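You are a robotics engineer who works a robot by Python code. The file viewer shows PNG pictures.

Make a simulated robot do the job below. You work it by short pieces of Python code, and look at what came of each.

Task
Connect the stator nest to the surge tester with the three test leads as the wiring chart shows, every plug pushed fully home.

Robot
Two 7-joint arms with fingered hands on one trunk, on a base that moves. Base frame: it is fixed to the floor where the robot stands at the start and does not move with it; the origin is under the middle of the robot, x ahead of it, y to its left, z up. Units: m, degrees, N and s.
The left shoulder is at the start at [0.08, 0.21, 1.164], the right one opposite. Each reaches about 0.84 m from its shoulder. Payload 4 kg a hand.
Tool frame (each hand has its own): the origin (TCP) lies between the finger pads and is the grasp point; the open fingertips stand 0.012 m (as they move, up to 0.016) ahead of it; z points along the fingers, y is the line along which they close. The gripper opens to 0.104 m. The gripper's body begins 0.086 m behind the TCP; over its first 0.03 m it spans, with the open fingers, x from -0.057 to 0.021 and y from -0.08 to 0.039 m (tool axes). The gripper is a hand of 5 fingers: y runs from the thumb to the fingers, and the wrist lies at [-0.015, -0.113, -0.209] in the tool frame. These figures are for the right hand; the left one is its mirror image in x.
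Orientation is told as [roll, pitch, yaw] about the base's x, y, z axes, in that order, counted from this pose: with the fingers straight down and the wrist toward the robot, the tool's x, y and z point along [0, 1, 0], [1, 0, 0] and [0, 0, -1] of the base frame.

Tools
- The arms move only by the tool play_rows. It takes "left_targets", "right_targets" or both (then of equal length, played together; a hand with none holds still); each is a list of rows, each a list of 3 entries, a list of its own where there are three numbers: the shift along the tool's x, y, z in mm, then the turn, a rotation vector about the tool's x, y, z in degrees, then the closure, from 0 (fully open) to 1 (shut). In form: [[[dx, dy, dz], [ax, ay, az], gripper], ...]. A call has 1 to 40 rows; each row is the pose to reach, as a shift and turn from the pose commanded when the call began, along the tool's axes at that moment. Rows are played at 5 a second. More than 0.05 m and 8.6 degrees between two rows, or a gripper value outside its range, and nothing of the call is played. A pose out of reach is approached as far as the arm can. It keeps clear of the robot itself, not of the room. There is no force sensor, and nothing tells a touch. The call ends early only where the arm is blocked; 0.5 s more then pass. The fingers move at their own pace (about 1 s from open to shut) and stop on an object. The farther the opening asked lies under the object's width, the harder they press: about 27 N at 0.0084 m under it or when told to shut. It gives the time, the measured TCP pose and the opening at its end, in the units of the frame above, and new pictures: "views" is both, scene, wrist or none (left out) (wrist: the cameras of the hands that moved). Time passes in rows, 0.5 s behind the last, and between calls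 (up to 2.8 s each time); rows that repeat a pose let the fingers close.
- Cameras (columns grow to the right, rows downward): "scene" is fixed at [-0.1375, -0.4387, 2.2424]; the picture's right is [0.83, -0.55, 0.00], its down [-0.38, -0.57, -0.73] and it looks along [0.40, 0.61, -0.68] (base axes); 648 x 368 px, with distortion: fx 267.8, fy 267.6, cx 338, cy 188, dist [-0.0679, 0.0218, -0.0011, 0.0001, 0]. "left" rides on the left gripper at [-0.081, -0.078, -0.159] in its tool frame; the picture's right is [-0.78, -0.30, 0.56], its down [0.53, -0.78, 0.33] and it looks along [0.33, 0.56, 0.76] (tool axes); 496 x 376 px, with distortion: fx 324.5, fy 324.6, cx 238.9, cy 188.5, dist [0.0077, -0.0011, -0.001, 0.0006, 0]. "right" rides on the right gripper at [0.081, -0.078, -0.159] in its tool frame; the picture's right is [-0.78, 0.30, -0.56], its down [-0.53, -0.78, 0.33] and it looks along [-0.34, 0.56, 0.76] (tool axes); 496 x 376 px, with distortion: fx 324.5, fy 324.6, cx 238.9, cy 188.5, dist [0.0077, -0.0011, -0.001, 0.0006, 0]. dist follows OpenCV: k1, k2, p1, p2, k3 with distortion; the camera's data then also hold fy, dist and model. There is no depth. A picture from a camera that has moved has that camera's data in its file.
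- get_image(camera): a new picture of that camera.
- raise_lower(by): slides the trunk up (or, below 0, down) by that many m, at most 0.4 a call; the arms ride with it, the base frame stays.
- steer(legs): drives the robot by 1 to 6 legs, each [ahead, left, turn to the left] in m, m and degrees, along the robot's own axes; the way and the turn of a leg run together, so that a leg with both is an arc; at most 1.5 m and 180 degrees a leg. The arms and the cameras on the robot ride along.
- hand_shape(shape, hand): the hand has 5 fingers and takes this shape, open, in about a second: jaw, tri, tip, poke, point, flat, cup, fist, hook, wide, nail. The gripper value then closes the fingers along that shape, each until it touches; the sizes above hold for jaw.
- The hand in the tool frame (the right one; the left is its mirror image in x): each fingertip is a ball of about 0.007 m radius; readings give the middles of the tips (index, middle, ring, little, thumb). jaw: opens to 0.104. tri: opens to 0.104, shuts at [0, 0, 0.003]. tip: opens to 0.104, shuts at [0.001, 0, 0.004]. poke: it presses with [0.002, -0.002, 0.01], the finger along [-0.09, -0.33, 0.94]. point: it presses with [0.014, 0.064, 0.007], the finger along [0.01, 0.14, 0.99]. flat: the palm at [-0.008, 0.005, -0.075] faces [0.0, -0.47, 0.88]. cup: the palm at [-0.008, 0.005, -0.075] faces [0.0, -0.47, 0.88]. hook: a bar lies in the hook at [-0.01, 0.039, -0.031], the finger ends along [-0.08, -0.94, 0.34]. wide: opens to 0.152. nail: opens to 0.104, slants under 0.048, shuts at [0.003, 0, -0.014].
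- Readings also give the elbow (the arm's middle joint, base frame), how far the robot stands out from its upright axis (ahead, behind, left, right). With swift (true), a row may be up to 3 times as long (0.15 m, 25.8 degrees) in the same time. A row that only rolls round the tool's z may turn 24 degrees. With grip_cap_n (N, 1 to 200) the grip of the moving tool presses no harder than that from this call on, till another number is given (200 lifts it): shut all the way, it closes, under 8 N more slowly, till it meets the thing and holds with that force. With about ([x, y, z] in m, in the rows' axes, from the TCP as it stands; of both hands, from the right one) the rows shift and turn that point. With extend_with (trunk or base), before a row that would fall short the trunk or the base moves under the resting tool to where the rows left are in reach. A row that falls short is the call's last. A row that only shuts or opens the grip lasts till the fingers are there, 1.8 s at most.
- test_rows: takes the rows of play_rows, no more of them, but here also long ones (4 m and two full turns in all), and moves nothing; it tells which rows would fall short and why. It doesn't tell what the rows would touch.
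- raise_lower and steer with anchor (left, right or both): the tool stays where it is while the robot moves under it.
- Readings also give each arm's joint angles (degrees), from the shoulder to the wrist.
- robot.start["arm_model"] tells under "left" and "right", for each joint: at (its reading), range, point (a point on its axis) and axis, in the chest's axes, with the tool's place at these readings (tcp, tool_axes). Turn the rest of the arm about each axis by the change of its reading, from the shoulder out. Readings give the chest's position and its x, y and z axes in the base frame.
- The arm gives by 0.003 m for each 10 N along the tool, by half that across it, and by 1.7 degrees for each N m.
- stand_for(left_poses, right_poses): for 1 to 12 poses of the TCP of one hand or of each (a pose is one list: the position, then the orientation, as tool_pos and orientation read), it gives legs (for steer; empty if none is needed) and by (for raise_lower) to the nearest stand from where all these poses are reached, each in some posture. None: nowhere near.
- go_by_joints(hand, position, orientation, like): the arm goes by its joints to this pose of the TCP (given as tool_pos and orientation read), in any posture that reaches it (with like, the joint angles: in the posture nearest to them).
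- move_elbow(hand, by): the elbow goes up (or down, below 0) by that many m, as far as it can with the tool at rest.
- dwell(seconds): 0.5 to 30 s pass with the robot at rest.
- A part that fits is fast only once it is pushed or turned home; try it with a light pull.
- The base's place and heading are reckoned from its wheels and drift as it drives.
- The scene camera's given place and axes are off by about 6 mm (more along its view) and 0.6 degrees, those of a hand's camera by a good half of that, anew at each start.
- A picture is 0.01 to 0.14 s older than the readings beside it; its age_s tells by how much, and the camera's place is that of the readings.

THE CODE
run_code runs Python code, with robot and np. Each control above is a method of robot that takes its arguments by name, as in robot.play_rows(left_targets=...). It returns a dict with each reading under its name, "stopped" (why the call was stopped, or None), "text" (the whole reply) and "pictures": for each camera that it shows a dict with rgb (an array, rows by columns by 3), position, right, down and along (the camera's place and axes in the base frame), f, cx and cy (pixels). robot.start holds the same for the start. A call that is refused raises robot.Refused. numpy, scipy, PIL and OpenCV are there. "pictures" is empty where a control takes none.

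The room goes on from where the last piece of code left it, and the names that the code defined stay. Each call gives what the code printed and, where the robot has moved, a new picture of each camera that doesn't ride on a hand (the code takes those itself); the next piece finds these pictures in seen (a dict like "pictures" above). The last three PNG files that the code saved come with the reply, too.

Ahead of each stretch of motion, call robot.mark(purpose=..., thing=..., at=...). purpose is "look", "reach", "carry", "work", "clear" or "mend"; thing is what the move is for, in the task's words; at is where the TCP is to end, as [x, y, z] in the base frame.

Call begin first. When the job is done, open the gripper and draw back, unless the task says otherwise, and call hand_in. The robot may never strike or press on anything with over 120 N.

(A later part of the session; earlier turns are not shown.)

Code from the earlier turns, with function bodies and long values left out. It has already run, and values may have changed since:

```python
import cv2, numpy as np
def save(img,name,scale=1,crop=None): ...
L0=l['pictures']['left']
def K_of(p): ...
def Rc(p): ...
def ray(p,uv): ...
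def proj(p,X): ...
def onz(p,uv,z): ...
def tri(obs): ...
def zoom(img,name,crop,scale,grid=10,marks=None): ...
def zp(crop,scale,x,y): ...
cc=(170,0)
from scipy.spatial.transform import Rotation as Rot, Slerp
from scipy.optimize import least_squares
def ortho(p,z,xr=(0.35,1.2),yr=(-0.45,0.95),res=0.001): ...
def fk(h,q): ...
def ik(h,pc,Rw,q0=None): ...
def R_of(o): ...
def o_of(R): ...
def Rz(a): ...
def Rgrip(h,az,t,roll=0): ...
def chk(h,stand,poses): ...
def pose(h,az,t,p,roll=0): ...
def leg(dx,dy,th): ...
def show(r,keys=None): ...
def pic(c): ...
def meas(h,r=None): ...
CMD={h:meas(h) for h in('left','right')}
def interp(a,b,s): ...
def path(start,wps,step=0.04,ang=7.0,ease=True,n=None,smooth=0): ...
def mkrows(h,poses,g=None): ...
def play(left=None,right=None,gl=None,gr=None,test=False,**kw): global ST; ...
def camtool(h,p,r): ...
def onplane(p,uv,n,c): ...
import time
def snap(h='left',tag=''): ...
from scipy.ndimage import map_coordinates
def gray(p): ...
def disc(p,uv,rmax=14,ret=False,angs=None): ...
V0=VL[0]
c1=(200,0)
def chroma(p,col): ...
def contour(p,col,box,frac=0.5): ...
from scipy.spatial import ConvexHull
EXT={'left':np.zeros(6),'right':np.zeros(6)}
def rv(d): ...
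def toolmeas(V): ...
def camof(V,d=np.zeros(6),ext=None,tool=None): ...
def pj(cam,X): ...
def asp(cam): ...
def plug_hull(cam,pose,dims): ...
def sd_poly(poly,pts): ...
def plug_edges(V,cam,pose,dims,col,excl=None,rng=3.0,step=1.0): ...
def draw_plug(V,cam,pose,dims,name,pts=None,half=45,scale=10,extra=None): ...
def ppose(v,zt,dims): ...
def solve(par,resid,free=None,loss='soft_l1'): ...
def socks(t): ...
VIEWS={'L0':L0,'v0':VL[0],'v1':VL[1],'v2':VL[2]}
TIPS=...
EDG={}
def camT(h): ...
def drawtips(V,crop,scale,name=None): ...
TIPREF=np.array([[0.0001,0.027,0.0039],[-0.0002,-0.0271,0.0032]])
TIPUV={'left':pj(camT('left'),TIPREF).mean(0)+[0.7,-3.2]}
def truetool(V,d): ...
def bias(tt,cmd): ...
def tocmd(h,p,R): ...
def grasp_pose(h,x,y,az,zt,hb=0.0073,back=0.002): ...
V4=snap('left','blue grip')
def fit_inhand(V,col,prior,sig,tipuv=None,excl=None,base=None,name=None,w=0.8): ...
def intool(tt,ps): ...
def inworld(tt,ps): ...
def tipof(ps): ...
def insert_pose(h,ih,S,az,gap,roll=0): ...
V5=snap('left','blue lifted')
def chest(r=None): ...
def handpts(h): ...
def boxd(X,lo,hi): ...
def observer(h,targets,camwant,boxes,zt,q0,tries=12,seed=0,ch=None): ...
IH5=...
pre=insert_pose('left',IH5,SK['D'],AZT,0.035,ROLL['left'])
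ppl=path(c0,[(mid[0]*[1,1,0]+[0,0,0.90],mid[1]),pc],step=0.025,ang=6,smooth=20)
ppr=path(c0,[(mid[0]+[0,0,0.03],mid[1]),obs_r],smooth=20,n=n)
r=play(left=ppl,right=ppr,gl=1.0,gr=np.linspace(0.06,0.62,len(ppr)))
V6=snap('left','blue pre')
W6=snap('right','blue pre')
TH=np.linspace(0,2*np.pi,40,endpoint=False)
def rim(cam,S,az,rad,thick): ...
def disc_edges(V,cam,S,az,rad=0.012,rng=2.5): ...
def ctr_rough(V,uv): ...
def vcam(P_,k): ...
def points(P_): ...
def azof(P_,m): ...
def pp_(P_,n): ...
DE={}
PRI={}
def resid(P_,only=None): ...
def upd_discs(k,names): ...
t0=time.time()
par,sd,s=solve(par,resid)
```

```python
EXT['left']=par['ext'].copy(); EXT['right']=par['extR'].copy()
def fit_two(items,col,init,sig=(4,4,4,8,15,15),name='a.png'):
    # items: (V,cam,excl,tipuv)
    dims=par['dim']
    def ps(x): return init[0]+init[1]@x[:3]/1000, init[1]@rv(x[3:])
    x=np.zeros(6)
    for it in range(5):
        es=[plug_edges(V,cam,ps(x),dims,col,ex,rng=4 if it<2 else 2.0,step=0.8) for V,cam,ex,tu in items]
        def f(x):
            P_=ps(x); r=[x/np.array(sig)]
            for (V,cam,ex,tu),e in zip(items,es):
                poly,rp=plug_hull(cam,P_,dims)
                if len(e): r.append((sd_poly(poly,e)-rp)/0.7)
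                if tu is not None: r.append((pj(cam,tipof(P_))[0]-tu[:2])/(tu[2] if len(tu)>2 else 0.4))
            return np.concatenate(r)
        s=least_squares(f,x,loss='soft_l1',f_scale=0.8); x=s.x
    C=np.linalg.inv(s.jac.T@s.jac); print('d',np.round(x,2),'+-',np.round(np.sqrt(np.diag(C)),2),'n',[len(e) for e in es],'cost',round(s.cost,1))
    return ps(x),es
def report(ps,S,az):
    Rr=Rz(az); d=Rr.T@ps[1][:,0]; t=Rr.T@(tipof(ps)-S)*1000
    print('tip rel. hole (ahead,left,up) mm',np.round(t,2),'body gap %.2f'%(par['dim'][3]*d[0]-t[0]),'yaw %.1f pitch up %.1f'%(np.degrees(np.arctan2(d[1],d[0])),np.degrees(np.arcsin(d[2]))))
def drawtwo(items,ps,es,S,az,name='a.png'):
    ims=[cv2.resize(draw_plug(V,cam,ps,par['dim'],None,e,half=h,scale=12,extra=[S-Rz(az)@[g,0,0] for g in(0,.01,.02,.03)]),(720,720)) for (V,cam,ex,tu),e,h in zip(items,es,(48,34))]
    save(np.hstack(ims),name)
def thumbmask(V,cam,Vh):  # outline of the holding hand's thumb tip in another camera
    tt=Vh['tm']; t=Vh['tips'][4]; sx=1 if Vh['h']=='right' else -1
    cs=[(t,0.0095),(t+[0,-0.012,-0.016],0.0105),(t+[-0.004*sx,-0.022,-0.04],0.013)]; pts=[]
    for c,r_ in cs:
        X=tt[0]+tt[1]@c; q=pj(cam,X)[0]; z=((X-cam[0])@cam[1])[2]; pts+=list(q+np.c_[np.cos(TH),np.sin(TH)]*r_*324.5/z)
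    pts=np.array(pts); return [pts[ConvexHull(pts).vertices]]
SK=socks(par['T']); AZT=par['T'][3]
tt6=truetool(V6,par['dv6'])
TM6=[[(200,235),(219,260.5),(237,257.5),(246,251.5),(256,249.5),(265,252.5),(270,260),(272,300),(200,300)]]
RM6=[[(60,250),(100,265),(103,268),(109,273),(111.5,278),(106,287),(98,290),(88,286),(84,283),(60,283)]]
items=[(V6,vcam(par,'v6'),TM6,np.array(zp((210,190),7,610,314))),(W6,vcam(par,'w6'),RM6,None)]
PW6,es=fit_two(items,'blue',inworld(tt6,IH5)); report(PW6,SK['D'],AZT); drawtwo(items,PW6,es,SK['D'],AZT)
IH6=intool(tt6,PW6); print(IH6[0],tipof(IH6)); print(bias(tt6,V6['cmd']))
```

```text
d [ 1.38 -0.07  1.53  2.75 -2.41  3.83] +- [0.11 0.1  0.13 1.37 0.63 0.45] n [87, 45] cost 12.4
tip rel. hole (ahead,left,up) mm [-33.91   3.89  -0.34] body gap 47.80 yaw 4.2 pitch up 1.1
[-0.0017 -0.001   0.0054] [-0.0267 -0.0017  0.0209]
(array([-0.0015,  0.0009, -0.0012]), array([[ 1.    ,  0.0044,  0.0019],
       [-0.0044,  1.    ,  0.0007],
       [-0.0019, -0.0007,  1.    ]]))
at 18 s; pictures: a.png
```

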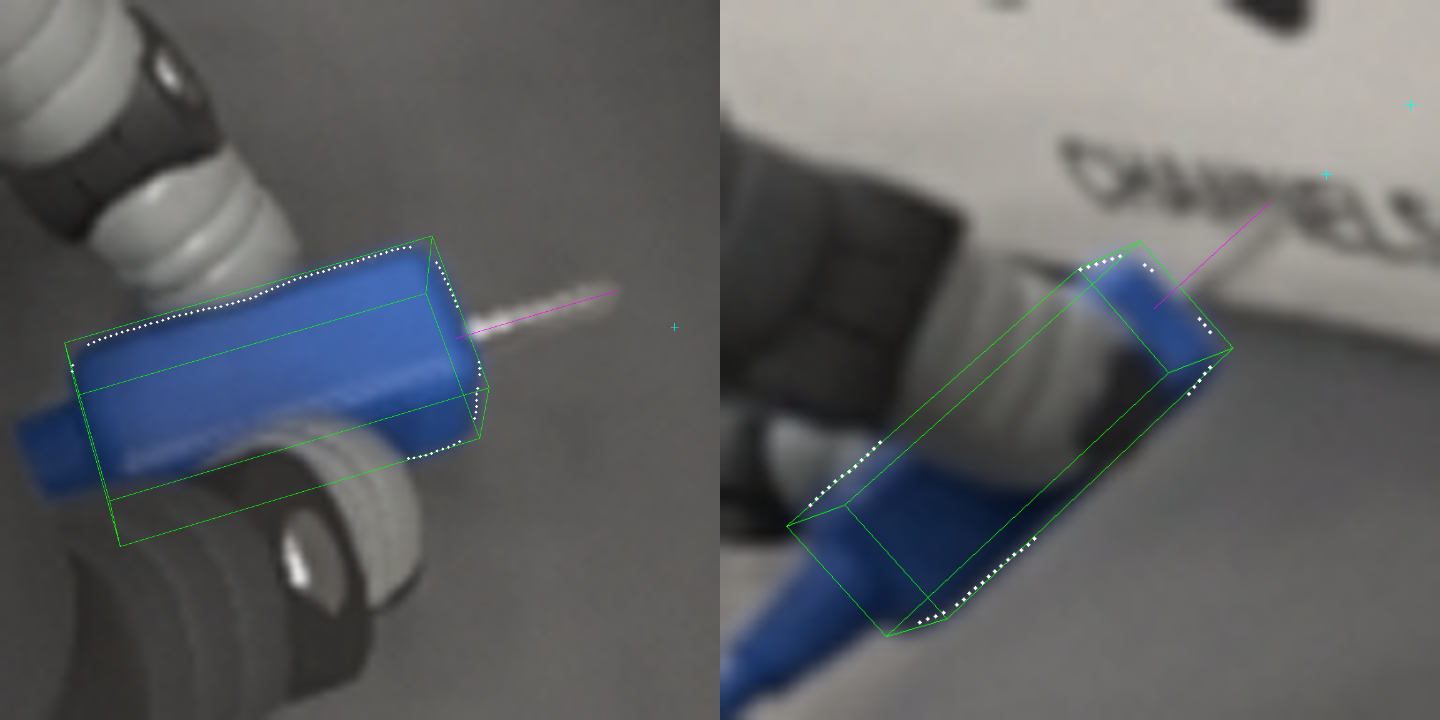

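```python
par['b6']=np.r_[PW6[0]*1000,Rot.from_matrix(PW6[1]).as_euler('xyz',degrees=True)]
EDG[('v6','b6')]=es[0]; EDG[('w6','b6')]=es[1]; TIPS[('v6','b6')]=items[0][3]
par,sd,s=solve(par,resid)
for k in ('ext','extR','T','zt','dim','b6'): print(k,np.round(par[k],2),'+-',np.round(sd[k],2))
EXT['left']=par['ext'].copy(); EXT['right']=par['extR'].copy(); SK=socks(par['T']); AZT=par['T'][3]
PW6=pp_(par,'b6'); report(PW6,SK['D'],AZT)
def aim(h,PW,S,az,gap,base=None,k=1.0):
    # commanded pose that puts the pin tip `gap` before hole S with the pin along az
    d=PW[1][:,0]; n=Rz(az)@[1,0,0]; ax=np.cross(d,n); dR=Rot.from_rotvec(k*ax/np.linalg.norm(ax)*np.arcsin(np.linalg.norm(ax))).as_matrix()
    c=CMD[h] if base is None else base
    return S-n*gap+dR@(c[0]-tipof(PW)),dR@c[1]
tgt=aim('left',PW6,SK['D'],AZT,0.003)
r=play(left=path(CMD['left'],[tgt],step=0.012,ang=3),gl=1.0)
V7=snap('left','blue near'); W7=snap('right','blue near')
zoom(V7['rgb'],'a.png',(210,200,330,280),10); zoom(W7['rgb'],'b.png',(85,215,175,295),12)
```

```text
ext [-0.26 -2.02 -2.56  0.2  -0.    0.09] +- [0.75 0.62 1.18 0.07 0.07 0.12]
extR [-3.53 -0.17 -0.28 -0.07  0.18 -0.18] +- [1.62 1.13 1.25 0.14 0.12 0.18]
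T [906.68  37.96 859.45   7.48  59.85] +- [0.72 0.59 1.35 0.13 0.11]
zt [801.91] +- [1.48]
dim [30.81 13.3  12.85 14.16] +- [0.2  0.14 0.26 0.21]
b6 [843.82  31.32 858.57 -19.44  -0.59  11.95] +- [0.66 0.54 1.37 1.6  0.78 0.4 ]
tip rel. hole (ahead,left,up) mm [-33.72   3.91  -0.58] body gap 47.83 yaw 4.5 pitch up 0.6
left pos [0.8704 0.0359 0.8634] err mm [-0.8  1.5 -0.4] deg [-0.07  0.15  0.14] gap 0.0127 
  q [7.0, 56.5, -47.0, 59.3, 9.2, -90.1, 137.0] elbow [0.4937, 0.1075, 0.9867] tips [-0.0016, 0.0106, 0.0028] [-0.0016, -0.0128, 0.0019]
at 23 s; pictures: scene, a.png, b.png
```

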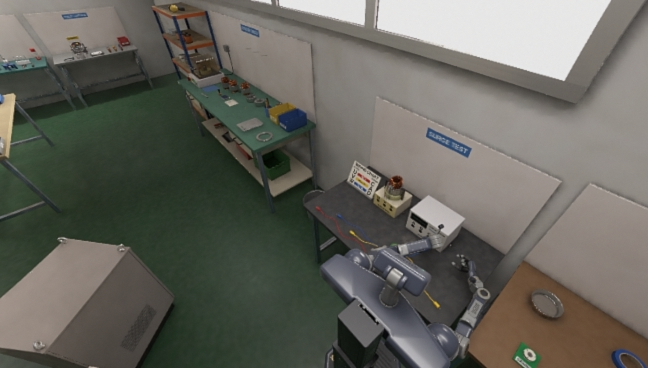

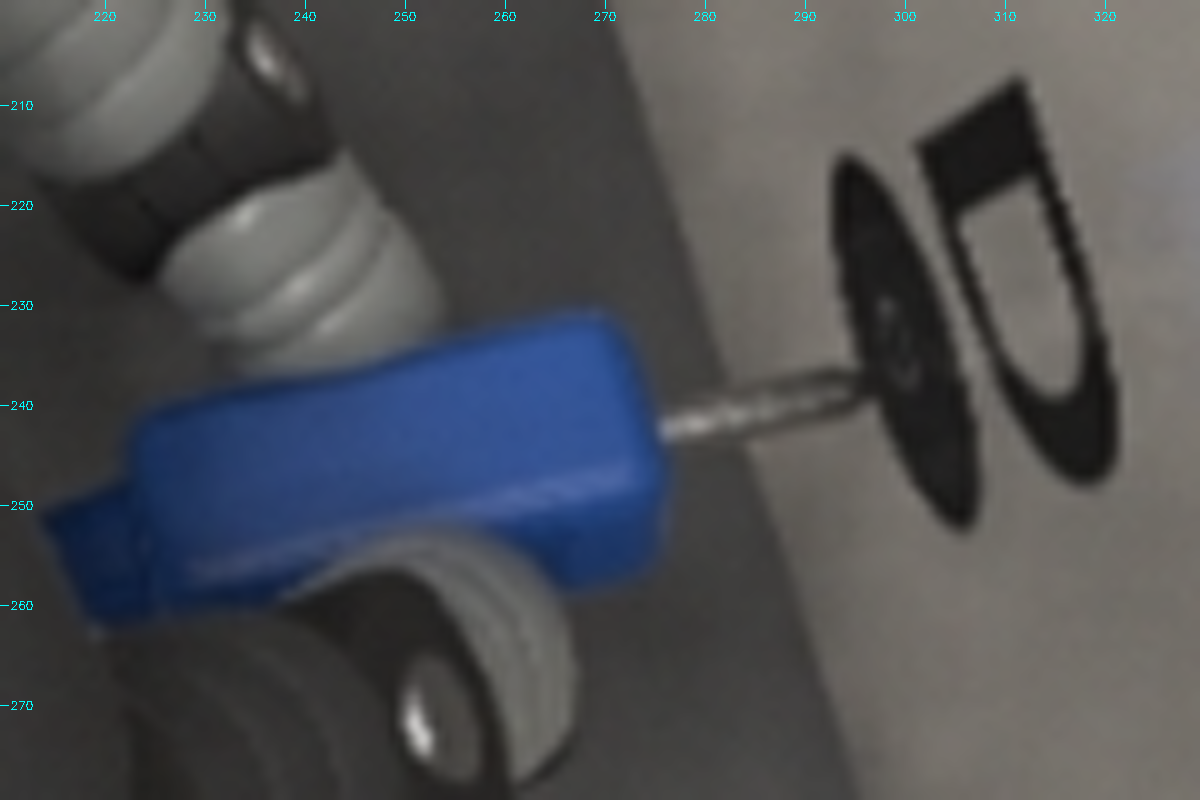

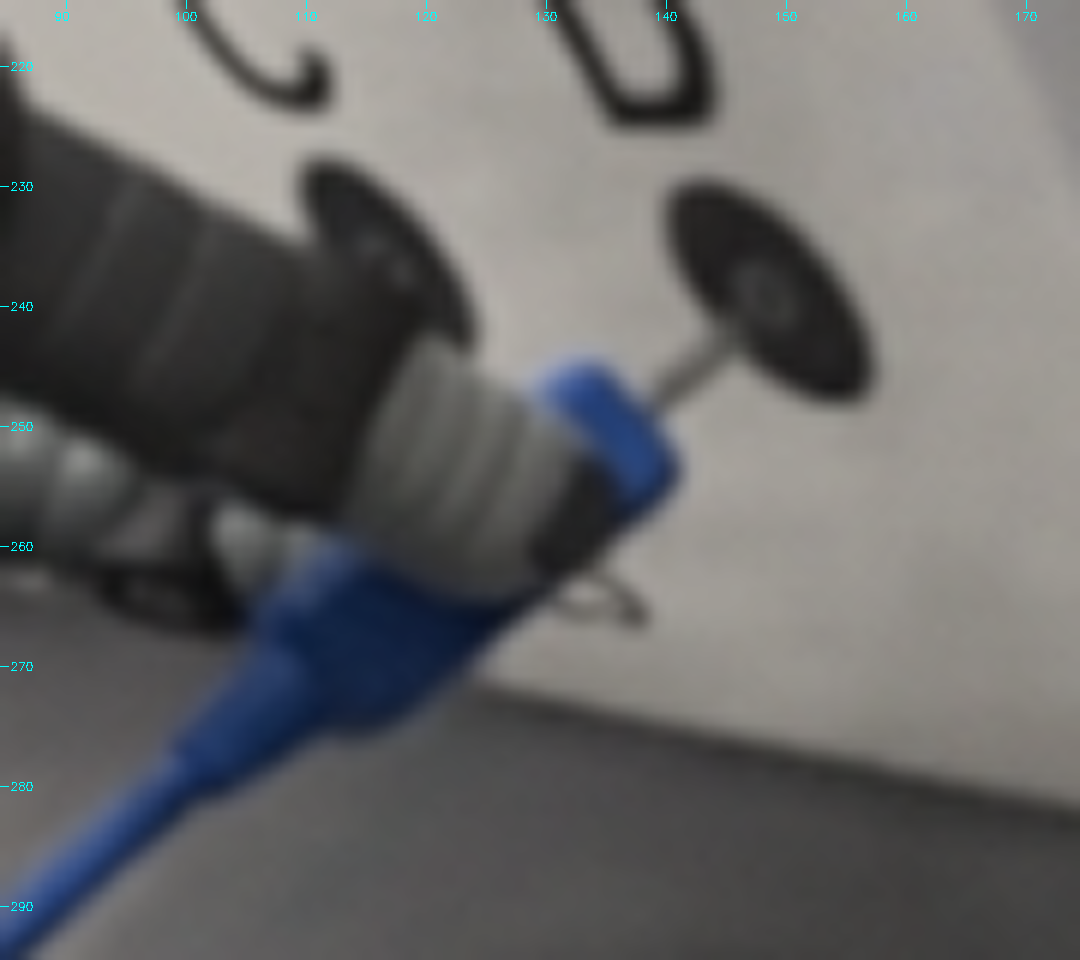

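```python
def localize(k,V,names,d0=None,odo=None,verbose=True):
    global par
    VIEWS[k]=V; V.setdefault('obs',{}); par['d'+k]=np.zeros(6) if d0 is None else d0.copy()
    if odo: V['odo']=odo
    for it in range(3):
        X=points(par)
        for m in names: DE[(k,m)]=disc_edges(V,vcam(par,k),X[m],azof(par,m),par['disc'][0]/1000,rng=3.5 if it==0 else 2.5)
        par,sd,s=solve(par,lambda P_:resid(P_,[k]),free=['d'+k])
    if verbose: print(k,np.round(par['d'+k],2),{m:len(DE[(k,m)]) for m in names})
    return vcam(par,k)
def rimcheck(k,names):
    X=points(par); cam=vcam(par,k)
    return {m:np.round(np.std(sd_poly(rim(cam,X[m],azof(par,m),par['disc'][0]/1000,1e-5),DE[(k,m)])),2) for m in names if len(DE[(k,m)])}
cL=localize('v7',V7,'BCD'); cR=localize('w7',W7,'CD',par['dw6']); print(rimcheck('v7','BCD'),rimcheck('w7','CD'))
tt7=truetool(V7,par['dv7'])
TM7=[[(200,235),(219,260.5),(236,257.5),(244,252.5),(253,250.5),(262,253),(268,260),(272,300),(200,300)]]
RM7=[(np.array(RM6[0])+[26,-21.5]).tolist()]
items=[(V7,cL,TM7,None),(W7,cR,RM7,None)]
PW7,es=fit_two(items,'blue',inworld(tt7,intool(truetool(V6,par['dv6']),PW6))); report(PW7,SK['D'],AZT); drawtwo(items,PW7,es,SK['D'],AZT)
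save(V7['rgb'],'l.png',2)
```

```text
v7 [-0.36 -0.64  0.5   0.03 -0.02 -0.01] {'B': 42, 'C': 42, 'D': 40}
w7 [ 0.26 -0.43  0.05 -0.01  0.01  0.02] {'C': 31, 'D': 41}
{'B': np.float64(0.1), 'C': np.float64(0.11), 'D': np.float64(0.11)} {'C': np.float64(0.27), 'D': np.float64(0.07)}
d [-0.74 -0.11 -0.46  0.89 -0.21 -4.41] +- [0.11 0.09 0.14 1.3  0.67 0.51] n [86, 42] cost 6.9
tip rel. hole (ahead,left,up) mm [-3.23 -2.02  0.84] body gap 17.35 yaw -3.7 pitch up 1.6
at 23 s; pictures: a.png, l.png
```

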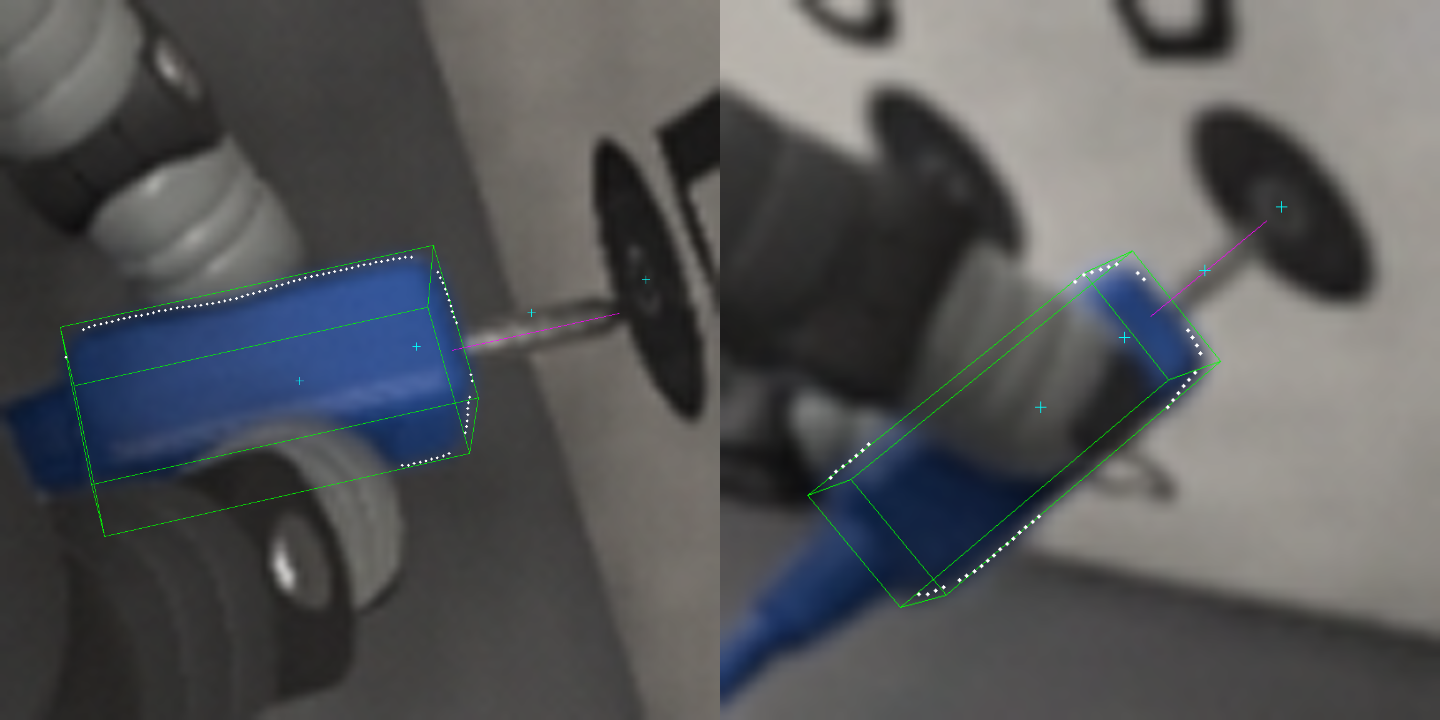

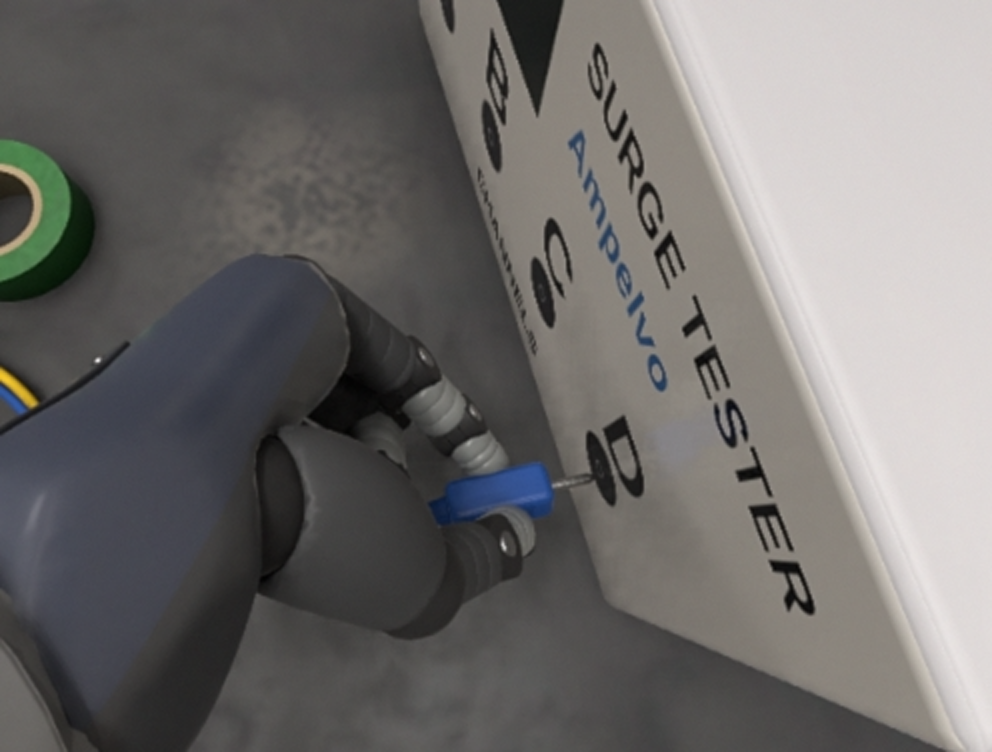

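```python
ims=[]
for i in range(6):
    r=robot.get_image(camera='left'); p=r['pictures']['left']; 
    if i==0: print(r['text'],r['taken'])
    ims.append(cv2.resize(p['rgb'][215:275,215:315],None,fx=5,fy=5,interpolation=cv2.INTER_CUBIC))
    a=chroma(p,'blue')[225:268,215:285]; ys,xs=np.nonzero(a>35); w=np.cov(xs,ys); print(xs.mean().round(2),ys.mean().round(2),np.degrees(.5*np.arctan2(2*w[0,1],w[0,0]-w[1,1])).round(2))
save(np.vstack([np.hstack(ims[:2]),np.hstack(ims[2:4]),np.hstack(ims[4:])]),'a.png')
for V in (V4,V5,V6,V7):
    a=chroma(V,'blue')[225:268,215:285]; ys,xs=np.nonzero(a>35); w=np.cov(xs,ys); print(V['tag'],xs.mean().round(2),ys.mean().round(2),np.degrees(.5*np.arctan2(2*w[0,1],w[0,0]-w[1,1])).round(2))
```

```text
taken 
33.62 21.28 -10.28
33.67 21.31 -10.19
33.85 21.21 -10.05
33.79 21.23 -10.09
33.67 21.28 -10.27
33.67 21.26 -10.08
blue grip 31.67 22.77 -15.78
blue lifted 31.83 21.55 -10.5
blue pre 34.51 20.46 -13.5
blue near 33.64 21.34 -10.24
at 23 s; pictures: a.png
```

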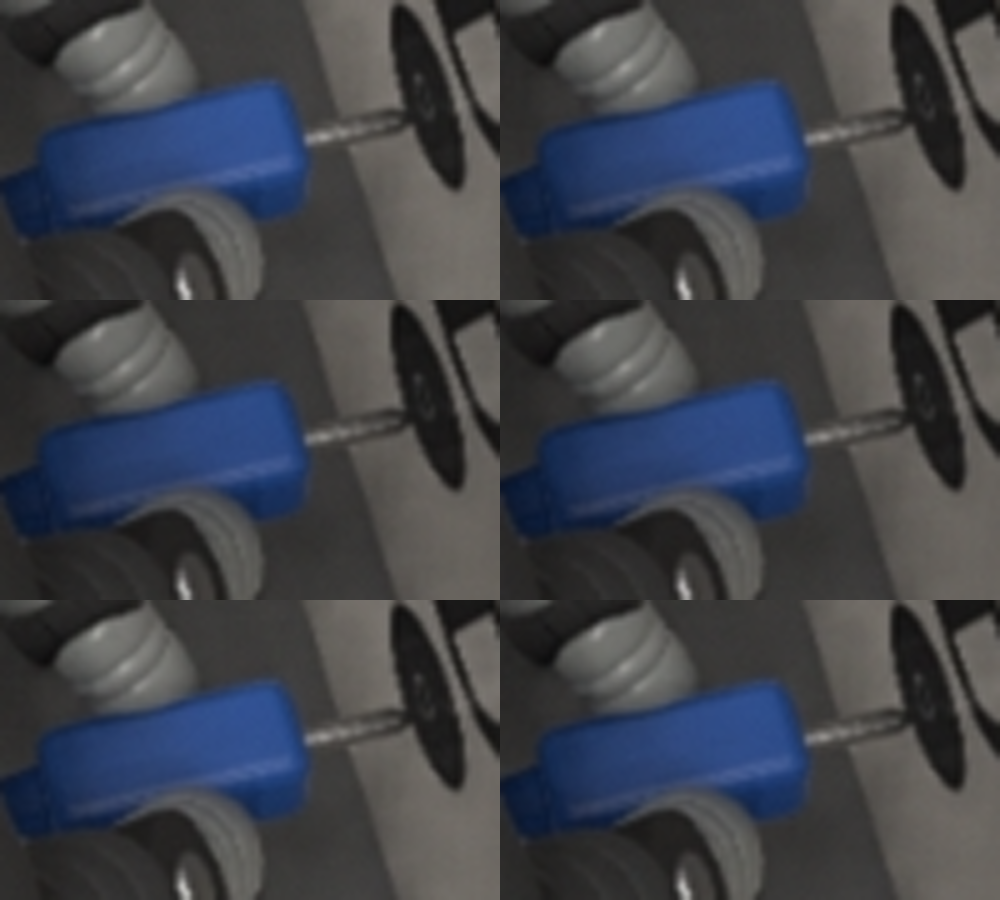

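```python
robot.mark(purpose='work',thing='push blue plug into tester socket D',at=[0.888,0.038,0.863])
tgt=aim('left',PW7,SK['D'],AZT,0.001,k=0.8)
r=play(left=path(CMD['left'],[tgt],step=0.002,ang=2,ease=False),gl=1.0); print(r['time_s'])
NV=[8]
def both(h,col,S,az,namesH,namesO,PWprev,Vprev,kprev,kO,TM,RMf,odo=None,tip=None,tag=''):
    o='right' if h=='left' else 'left'; i=NV[0]; NV[0]+=1
    V=snap(h,tag); W=snap(o,tag); cH=localize('v%d'%i,V,namesH,odo=odo); cO=localize('w%d'%i,W,namesO,par['d'+kO],odo=odo)
    tt=(cH[0]-(cH[1]@camT(h)[1].T)@camT(h)[0],cH[1]@camT(h)[1].T); cP=vcam(par,kprev); tp=(cP[0]-(cP[1]@camT(h)[1].T)@camT(h)[0],cP[1]@camT(h)[1].T)
    init=inworld(tt,intool(tp,PWprev))
    items=[(V,cH,TM,tip),(W,cO,RMf(cO,init),None)]
    PW,es=fit_two(items,col,init); report(PW,S,az); drawtwo(items,PW,es,S,az); ih=intool(tt,PW); print('in hand',ih[0]*1000,'tip',tipof(ih)*1000)
    return PW,V,W,'v%d'%i
ref7=pj(cR,PW7[0])[0]
def RMf(c,ps): return [(np.array(RM7[0])+pj(c,ps[0])[0]-ref7).tolist()]
PW8,V8,W8,k8=both('left','blue',SK['D'],AZT,'BCD','D',PW7,V7,'v7','w7',TM7,RMf)
```

```text
left pos [0.8719 0.0367 0.8632] err mm [-1.4  1.6 -0.5] deg [-0.15  0.14 -0.16] gap 0.0127 
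  q [5.3, 58.0, -46.1, 56.3, 9.5, -91.5, 138.7] elbow [0.5029, 0.1036, 0.9944] tips [-0.0017, 0.0102, 0.0027] [-0.002, -0.0127, 0.0025]
23.8
v8 [-0.53 -0.52  0.37  0.02 -0.02 -0.03] {'B': 42, 'C': 42, 'D': 39}
w8 [ 0.2  -0.07 -0.07 -0.   -0.   -0.02] {'D': 41}
d [ 0.42 -0.05  0.27 -1.25 -1.17  1.53] +- [0.11 0.09 0.15 1.3  0.69 0.52] n [89, 38] cost 5.5
tip rel. hole (ahead,left,up) mm [-1.17  0.75  1.01] body gap 15.32 yaw 0.8 pitch up 0.9
in hand [-1.3319 -1.2892  5.3761] tip [-26.6445  -3.2926  20.5152]
at 25 s; pictures: scene, a.png
```

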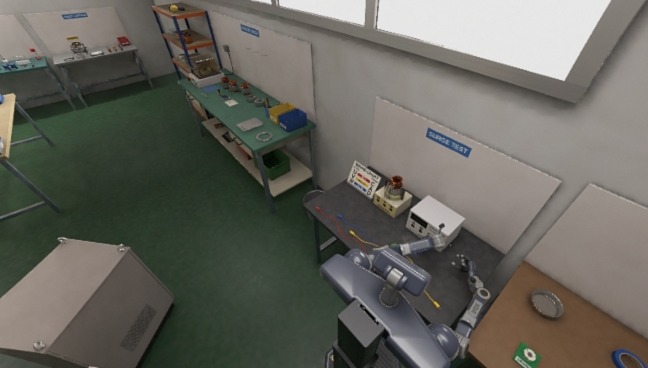

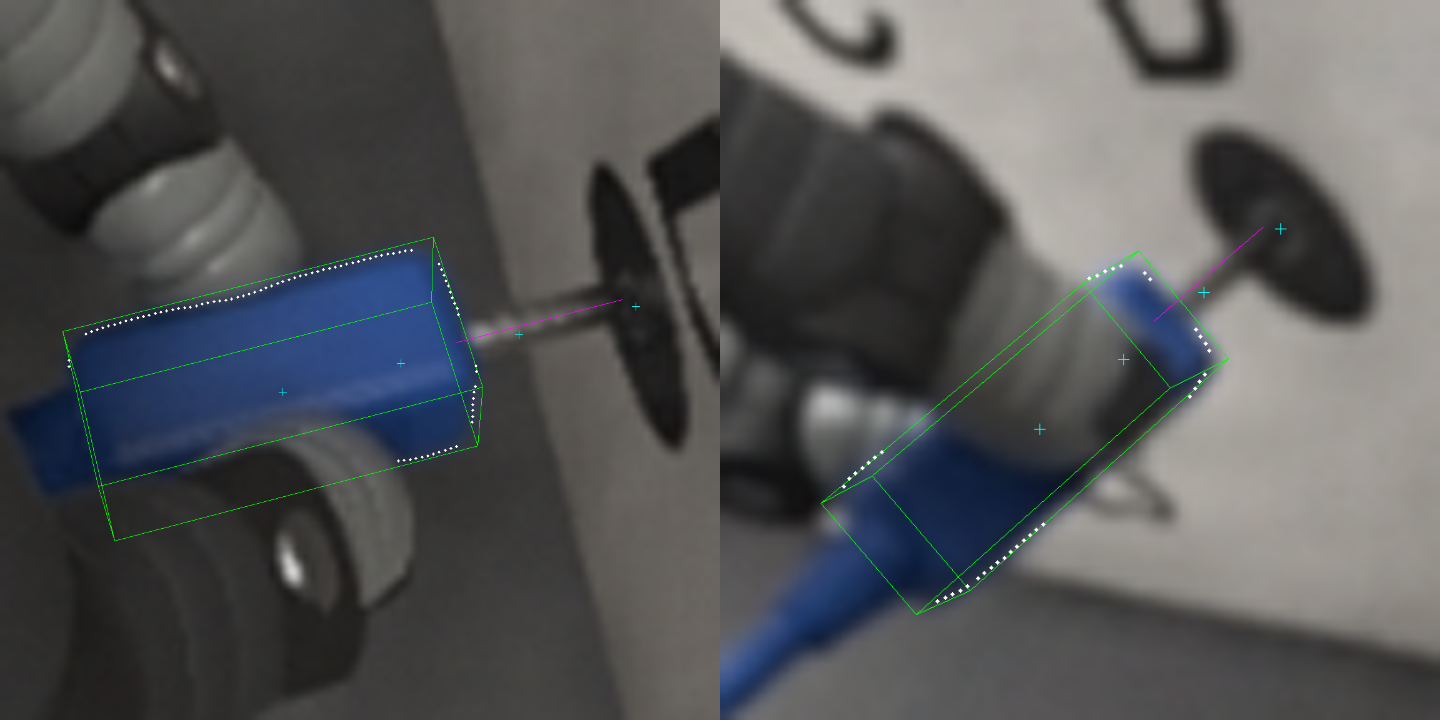

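```python
Bm=Rz(AZT); c=CMD['left']
rows=[(c[0]+Bm@np.array(d)/1000,c[1]) for d in [(0.5,-0.5,-0.7),(2.5,-0.5,-0.7),(4.5,-0.5,-0.7),(6.5,-0.5,-0.7)]]
r=play(left=rows,gl=1.0)
PW9,V9,W9,k9=both('left','blue',SK['D'],AZT,'BCD','D',PW8,V8,k8,'w7',TM7,RMf)
```

```text
left pos [0.8773 0.0354 0.8623] err mm [-2.5 -0.  -0.7] deg [-0.15  0.14 -0.16] gap 0.0129 
  q [4.3, 58.9, -45.7, 53.8, 9.7, -90.2, 138.4] elbow [0.5032, 0.1019, 0.9974] tips [-0.0011, 0.0112, 0.003] [-0.002, -0.0127, 0.0025]
v9 [ 0.34 -0.49  0.43  0.01 -0.    0.01] {'B': 42, 'C': 42, 'D': 40}
w9 [ 0.21 -0.07 -0.06 -0.    0.   -0.02] {'D': 40}
d [-0.92 -0.17 -0.02 -1.3  -2.7   0.9 ] +- [0.1  0.1  0.17 1.38 0.82 0.56] n [89, 36] cost 5.2
tip rel. hole (ahead,left,up) mm [ 3.68 -0.05  0.85] body gap 10.44 yaw 2.5 pitch up 3.1
in hand [-0.5213 -1.3975  4.9156] tip [-26.5475  -2.9678  18.8478]
at 26 s; pictures: scene, a.png
```

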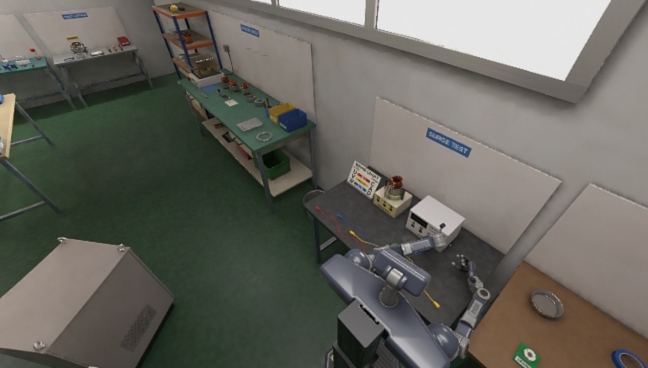

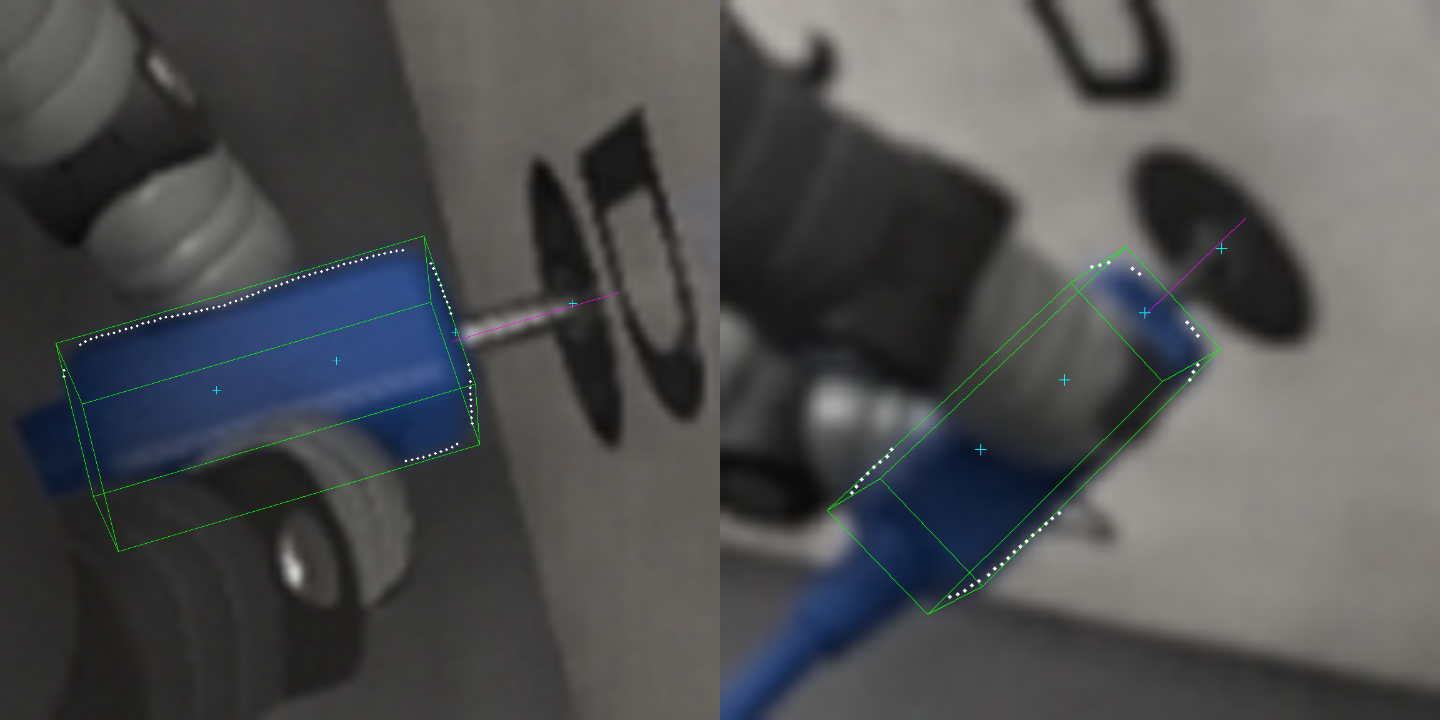

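```python
c=CMD['left']
rows=[(c[0]+Bm@np.array(d)/1000,c[1]) for d in [(1.5,0.8,0.8),(4,0.9,0.9),(6.5,0.9,0.9),(9,0.9,0.9),(11,0.9,0.9),(12.5,0.9,0.9)]]
r=play(left=rows,gl=1.0)
PW10,V10,W10,k10=both('left','blue',SK['D'],AZT,'BCD','D',PW9,V9,k9,'w7',TM7,RMf)
zoom(V10['rgb'],'b.png',(205,200,315,280),10)
```

```text
left pos [0.886  0.038  0.8638] err mm [-6.1  0.1 -0.1] deg [-0.3   0.39 -0.07] gap 0.0112 
  q [3.2, 60.5, -45.0, 50.1, 10.2, -88.8, 137.6] elbow [0.5104, 0.0967, 1.0058] tips [-0.0011, 0.0112, 0.003] [0.0013, -0.0121, 0.0023]
v10 [-1.13  0.28  0.65  0.03  0.   -0.03] {'B': 34, 'C': 40, 'D': 16}
w10 [-0.08 -0.04 -0.49 -0.02  0.   -0.01] {'D': 34}
d [-1.92  0.51 -0.3   2.73  1.99 -3.49] +- [0.11 0.12 0.2  1.56 1.04 0.65] n [81, 34] cost 9.4
tip rel. hole (ahead,left,up) mm [ 9.32 -0.02  0.9 ] body gap 4.82 yaw -1.3 pitch up 2.1
in hand [ 1.2836 -0.7872  4.2824] tip [-24.086   -4.1151  19.0892]
at 28 s; pictures: scene, a.png, b.png
```

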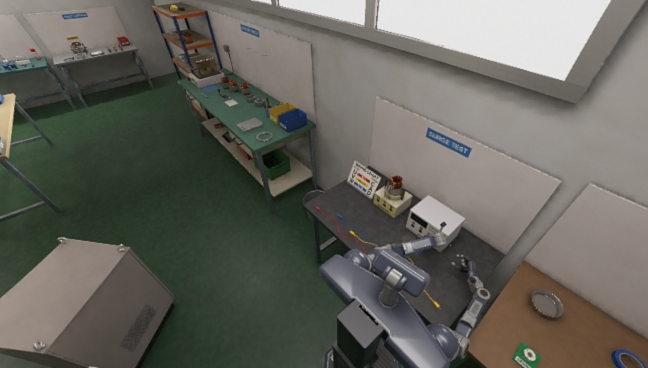

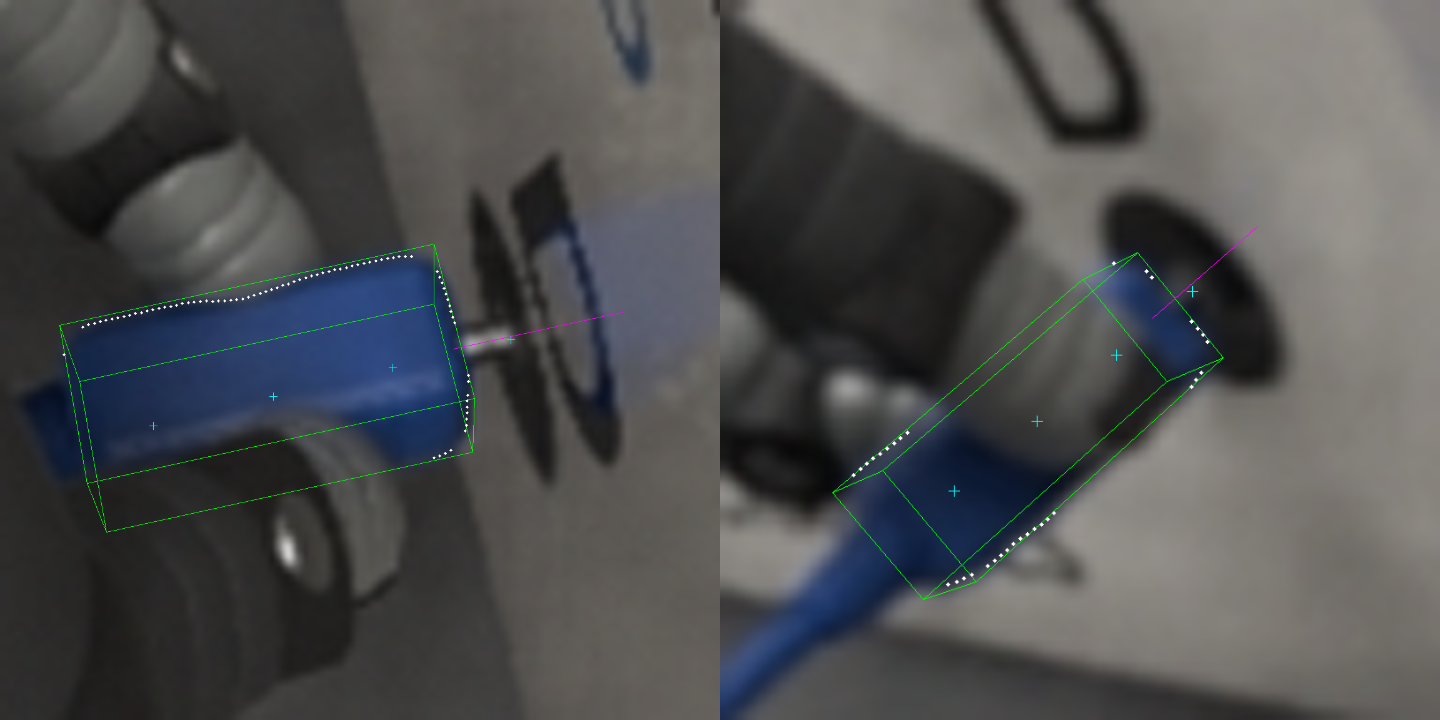

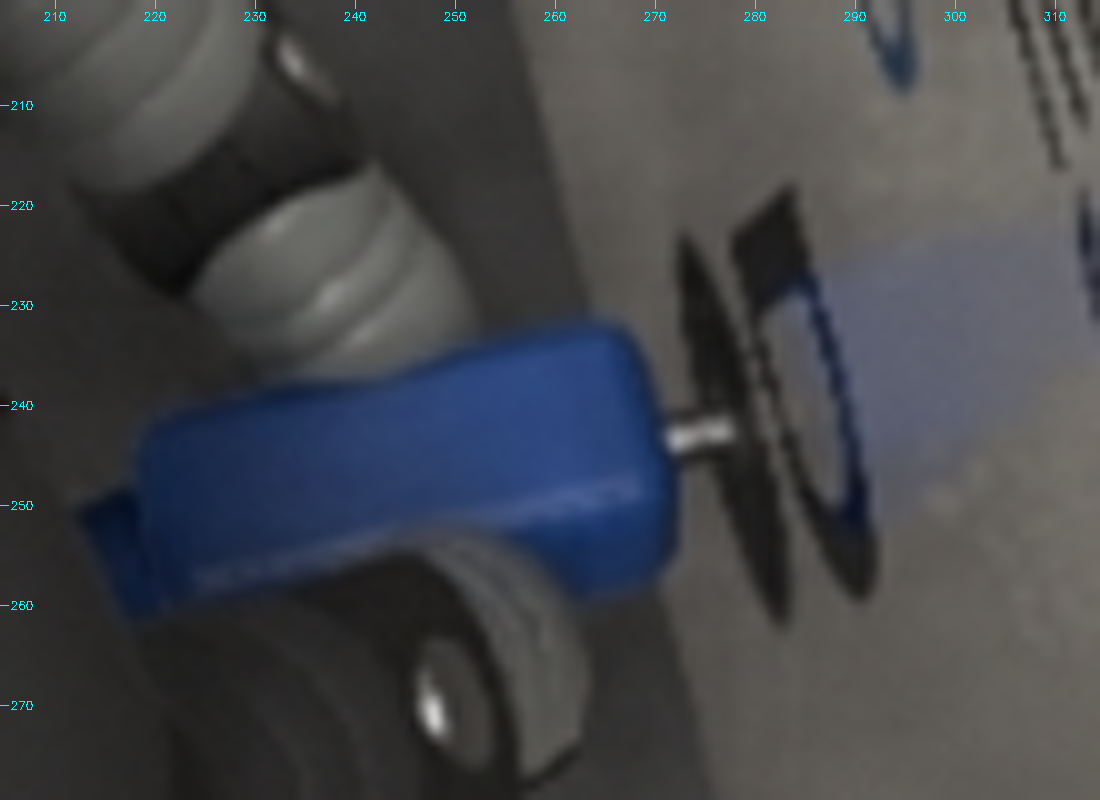

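```python
c=CMD['left']
rows=[(c[0]+Bm@np.array(d)/1000,c[1]) for d in [(1.7,-0.2,0.1),(3.4,-0.3,0.2),(5,-0.4,0.3)]]
r=play(left=rows,gl=1.0)
PW11,V11,W11,k11=both('left','blue',SK['D'],AZT,'BCD','D',PW10,V10,k10,'w7',TM7,RMf)
zoom(V11['rgb'],'b.png',(205,200,315,280),10)
```

```text
left pos [0.8897 0.038  0.8645] err mm [-7.4 -0.2  0.3] deg [-0.23  0.5  -0.01] gap 0.0113 
  q [2.5, 61.4, -44.7, 48.1, 10.4, -88.1, 137.4] elbow [0.5151, 0.0945, 1.0083] tips [-0.0011, 0.0112, 0.003] [0.0011, -0.0115, 0.0028]
v11 [-0.19 -0.27 -0.15 -0.   -0.01  0.02] {'B': 28, 'C': 36, 'D': 3}
w11 [-0.08  0.1  -0.34 -0.01 -0.   -0.  ] {'D': 29}
d [ 0.07 -0.05  0.66 -0.   -0.62  0.86] +- [0.12 0.12 0.22 1.62 1.05 0.62] n [83, 29] cost 10.4
tip rel. hole (ahead,left,up) mm [13.57 -0.31  2.51] body gap 0.57 yaw -0.2 pitch up 2.4
in hand [ 0.9029 -0.8834  3.7506] tip [-24.6779  -3.788   18.2807]
at 29 s; pictures: scene, a.png, b.png
```

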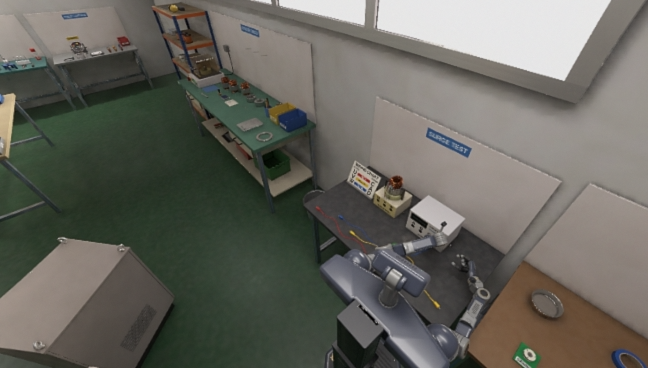

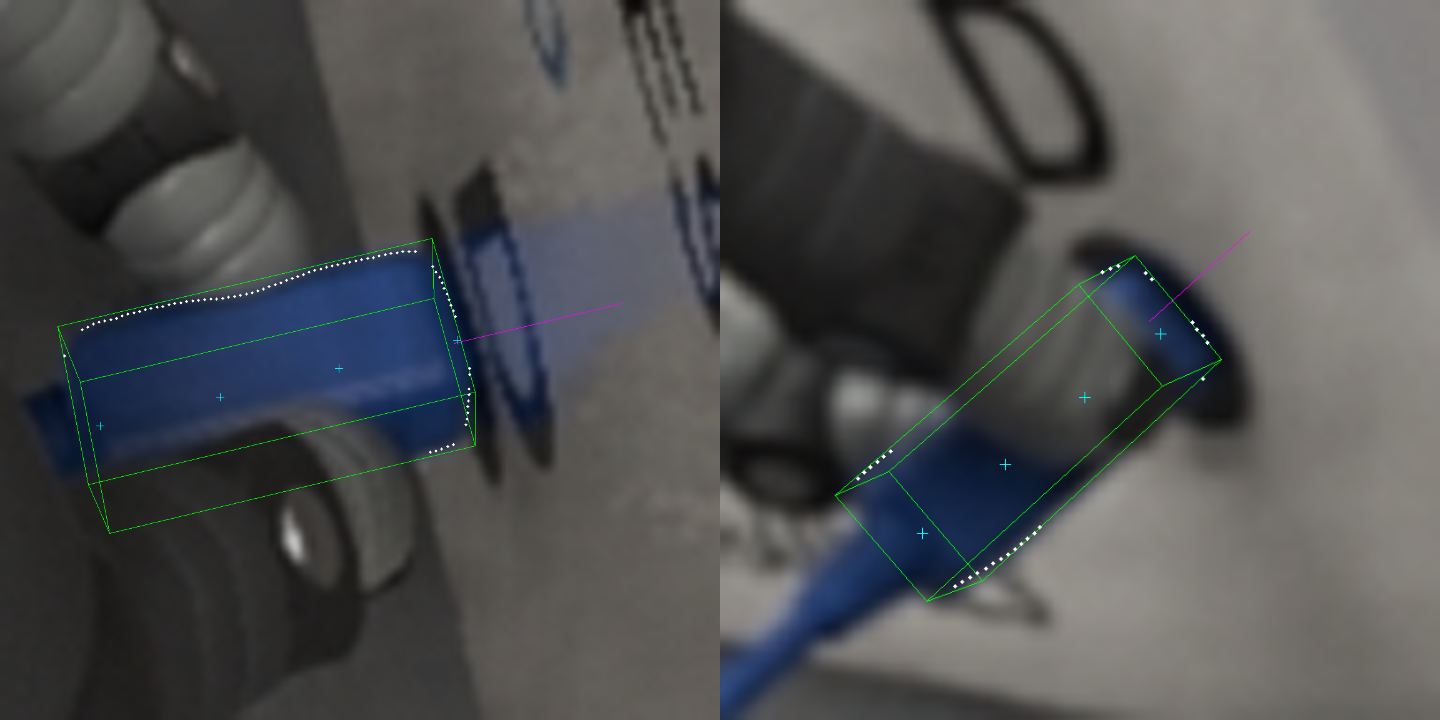

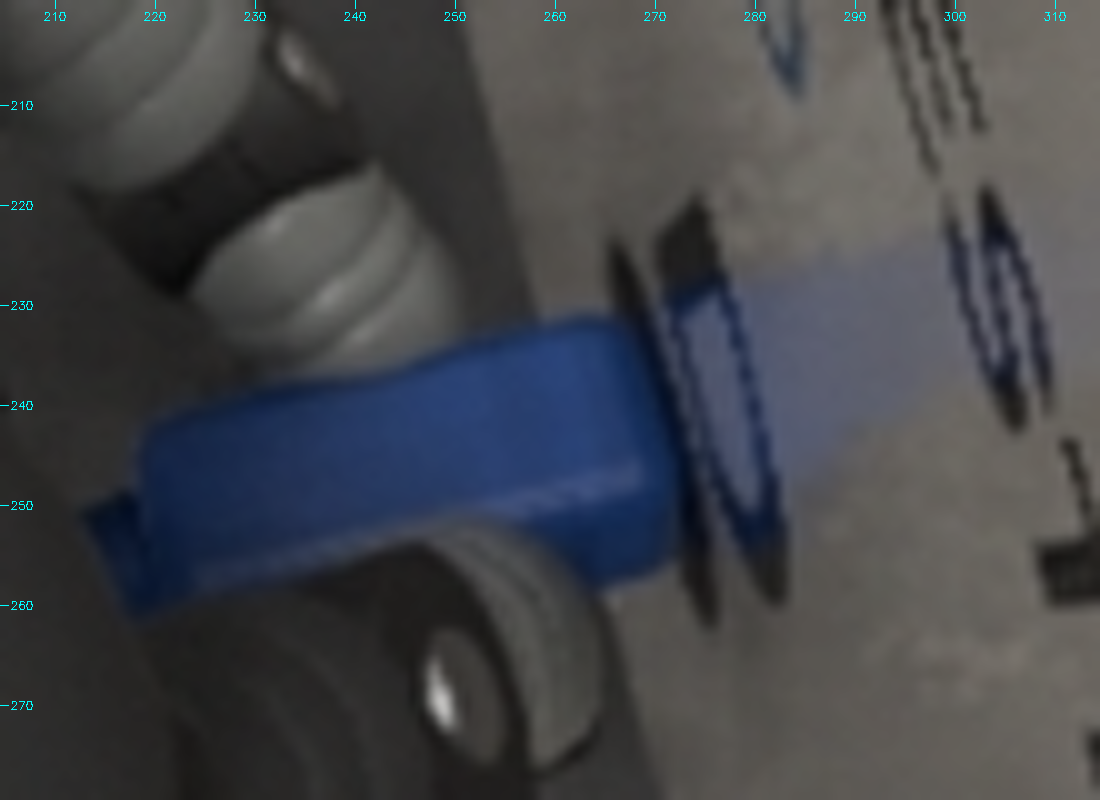

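```python
c=CMD['left']
rows=[(c[0]+Bm@np.array(d)/1000,c[1]) for d in [(1.2,0,-0.3),(2.2,0,-0.6)]]
r=play(left=rows,gl=1.0)
PW12,V12,W12,k12=both('left','blue',SK['D'],AZT,'BC','D',PW11,V11,k11,'w7',TM7,RMf)
def strip(Vs,crop,scale,name,gain=1.0):
    x0,y0,x1,y1=crop; save(np.hstack([cv2.resize(np.clip(V['rgb'][y0:y1,x0:x1]*float(gain),0,255).astype('u1'),None,fx=scale,fy=scale,interpolation=cv2.INTER_CUBIC) for V in Vs]),name)
strip([V11,V12],(240,210,295,270),12,'b.png',1.8); strip([W11,W12],(110,220,165,280),12,'c.png',1.4)
```

```text
left pos [0.8924 0.0384 0.8641] err mm [-6.9 -0.1  0.5] deg [-0.32  0.48 -0.01] gap 0.0112 
  q [2.3, 61.8, -44.5, 47.2, 10.5, -87.5, 137.2] elbow [0.5171, 0.0921, 1.008] tips [-0.0011, 0.0112, 0.003] [0.0018, -0.0108, 0.0023]
v12 [-0.79 -0.1  -0.06  0.01 -0.01 -0.01] {'B': 28, 'C': 34}
w12 [-0.12  0.1  -0.37 -0.02 -0.    0.  ] {'D': 29}
d [-2.1   0.04 -0.31  0.75  0.46 -0.46] +- [0.11 0.13 0.21 1.8  1.12 0.64] n [80, 36] cost 12.0
tip rel. hole (ahead,left,up) mm [13.64 -0.1   1.68] body gap 0.50 yaw -0.8 pitch up 2.1
in hand [ 2.8662 -0.6163  2.9868] tip [-22.5701  -3.7421  17.7232]
at 29 s; pictures: scene, a.png, b.png, c.png
```

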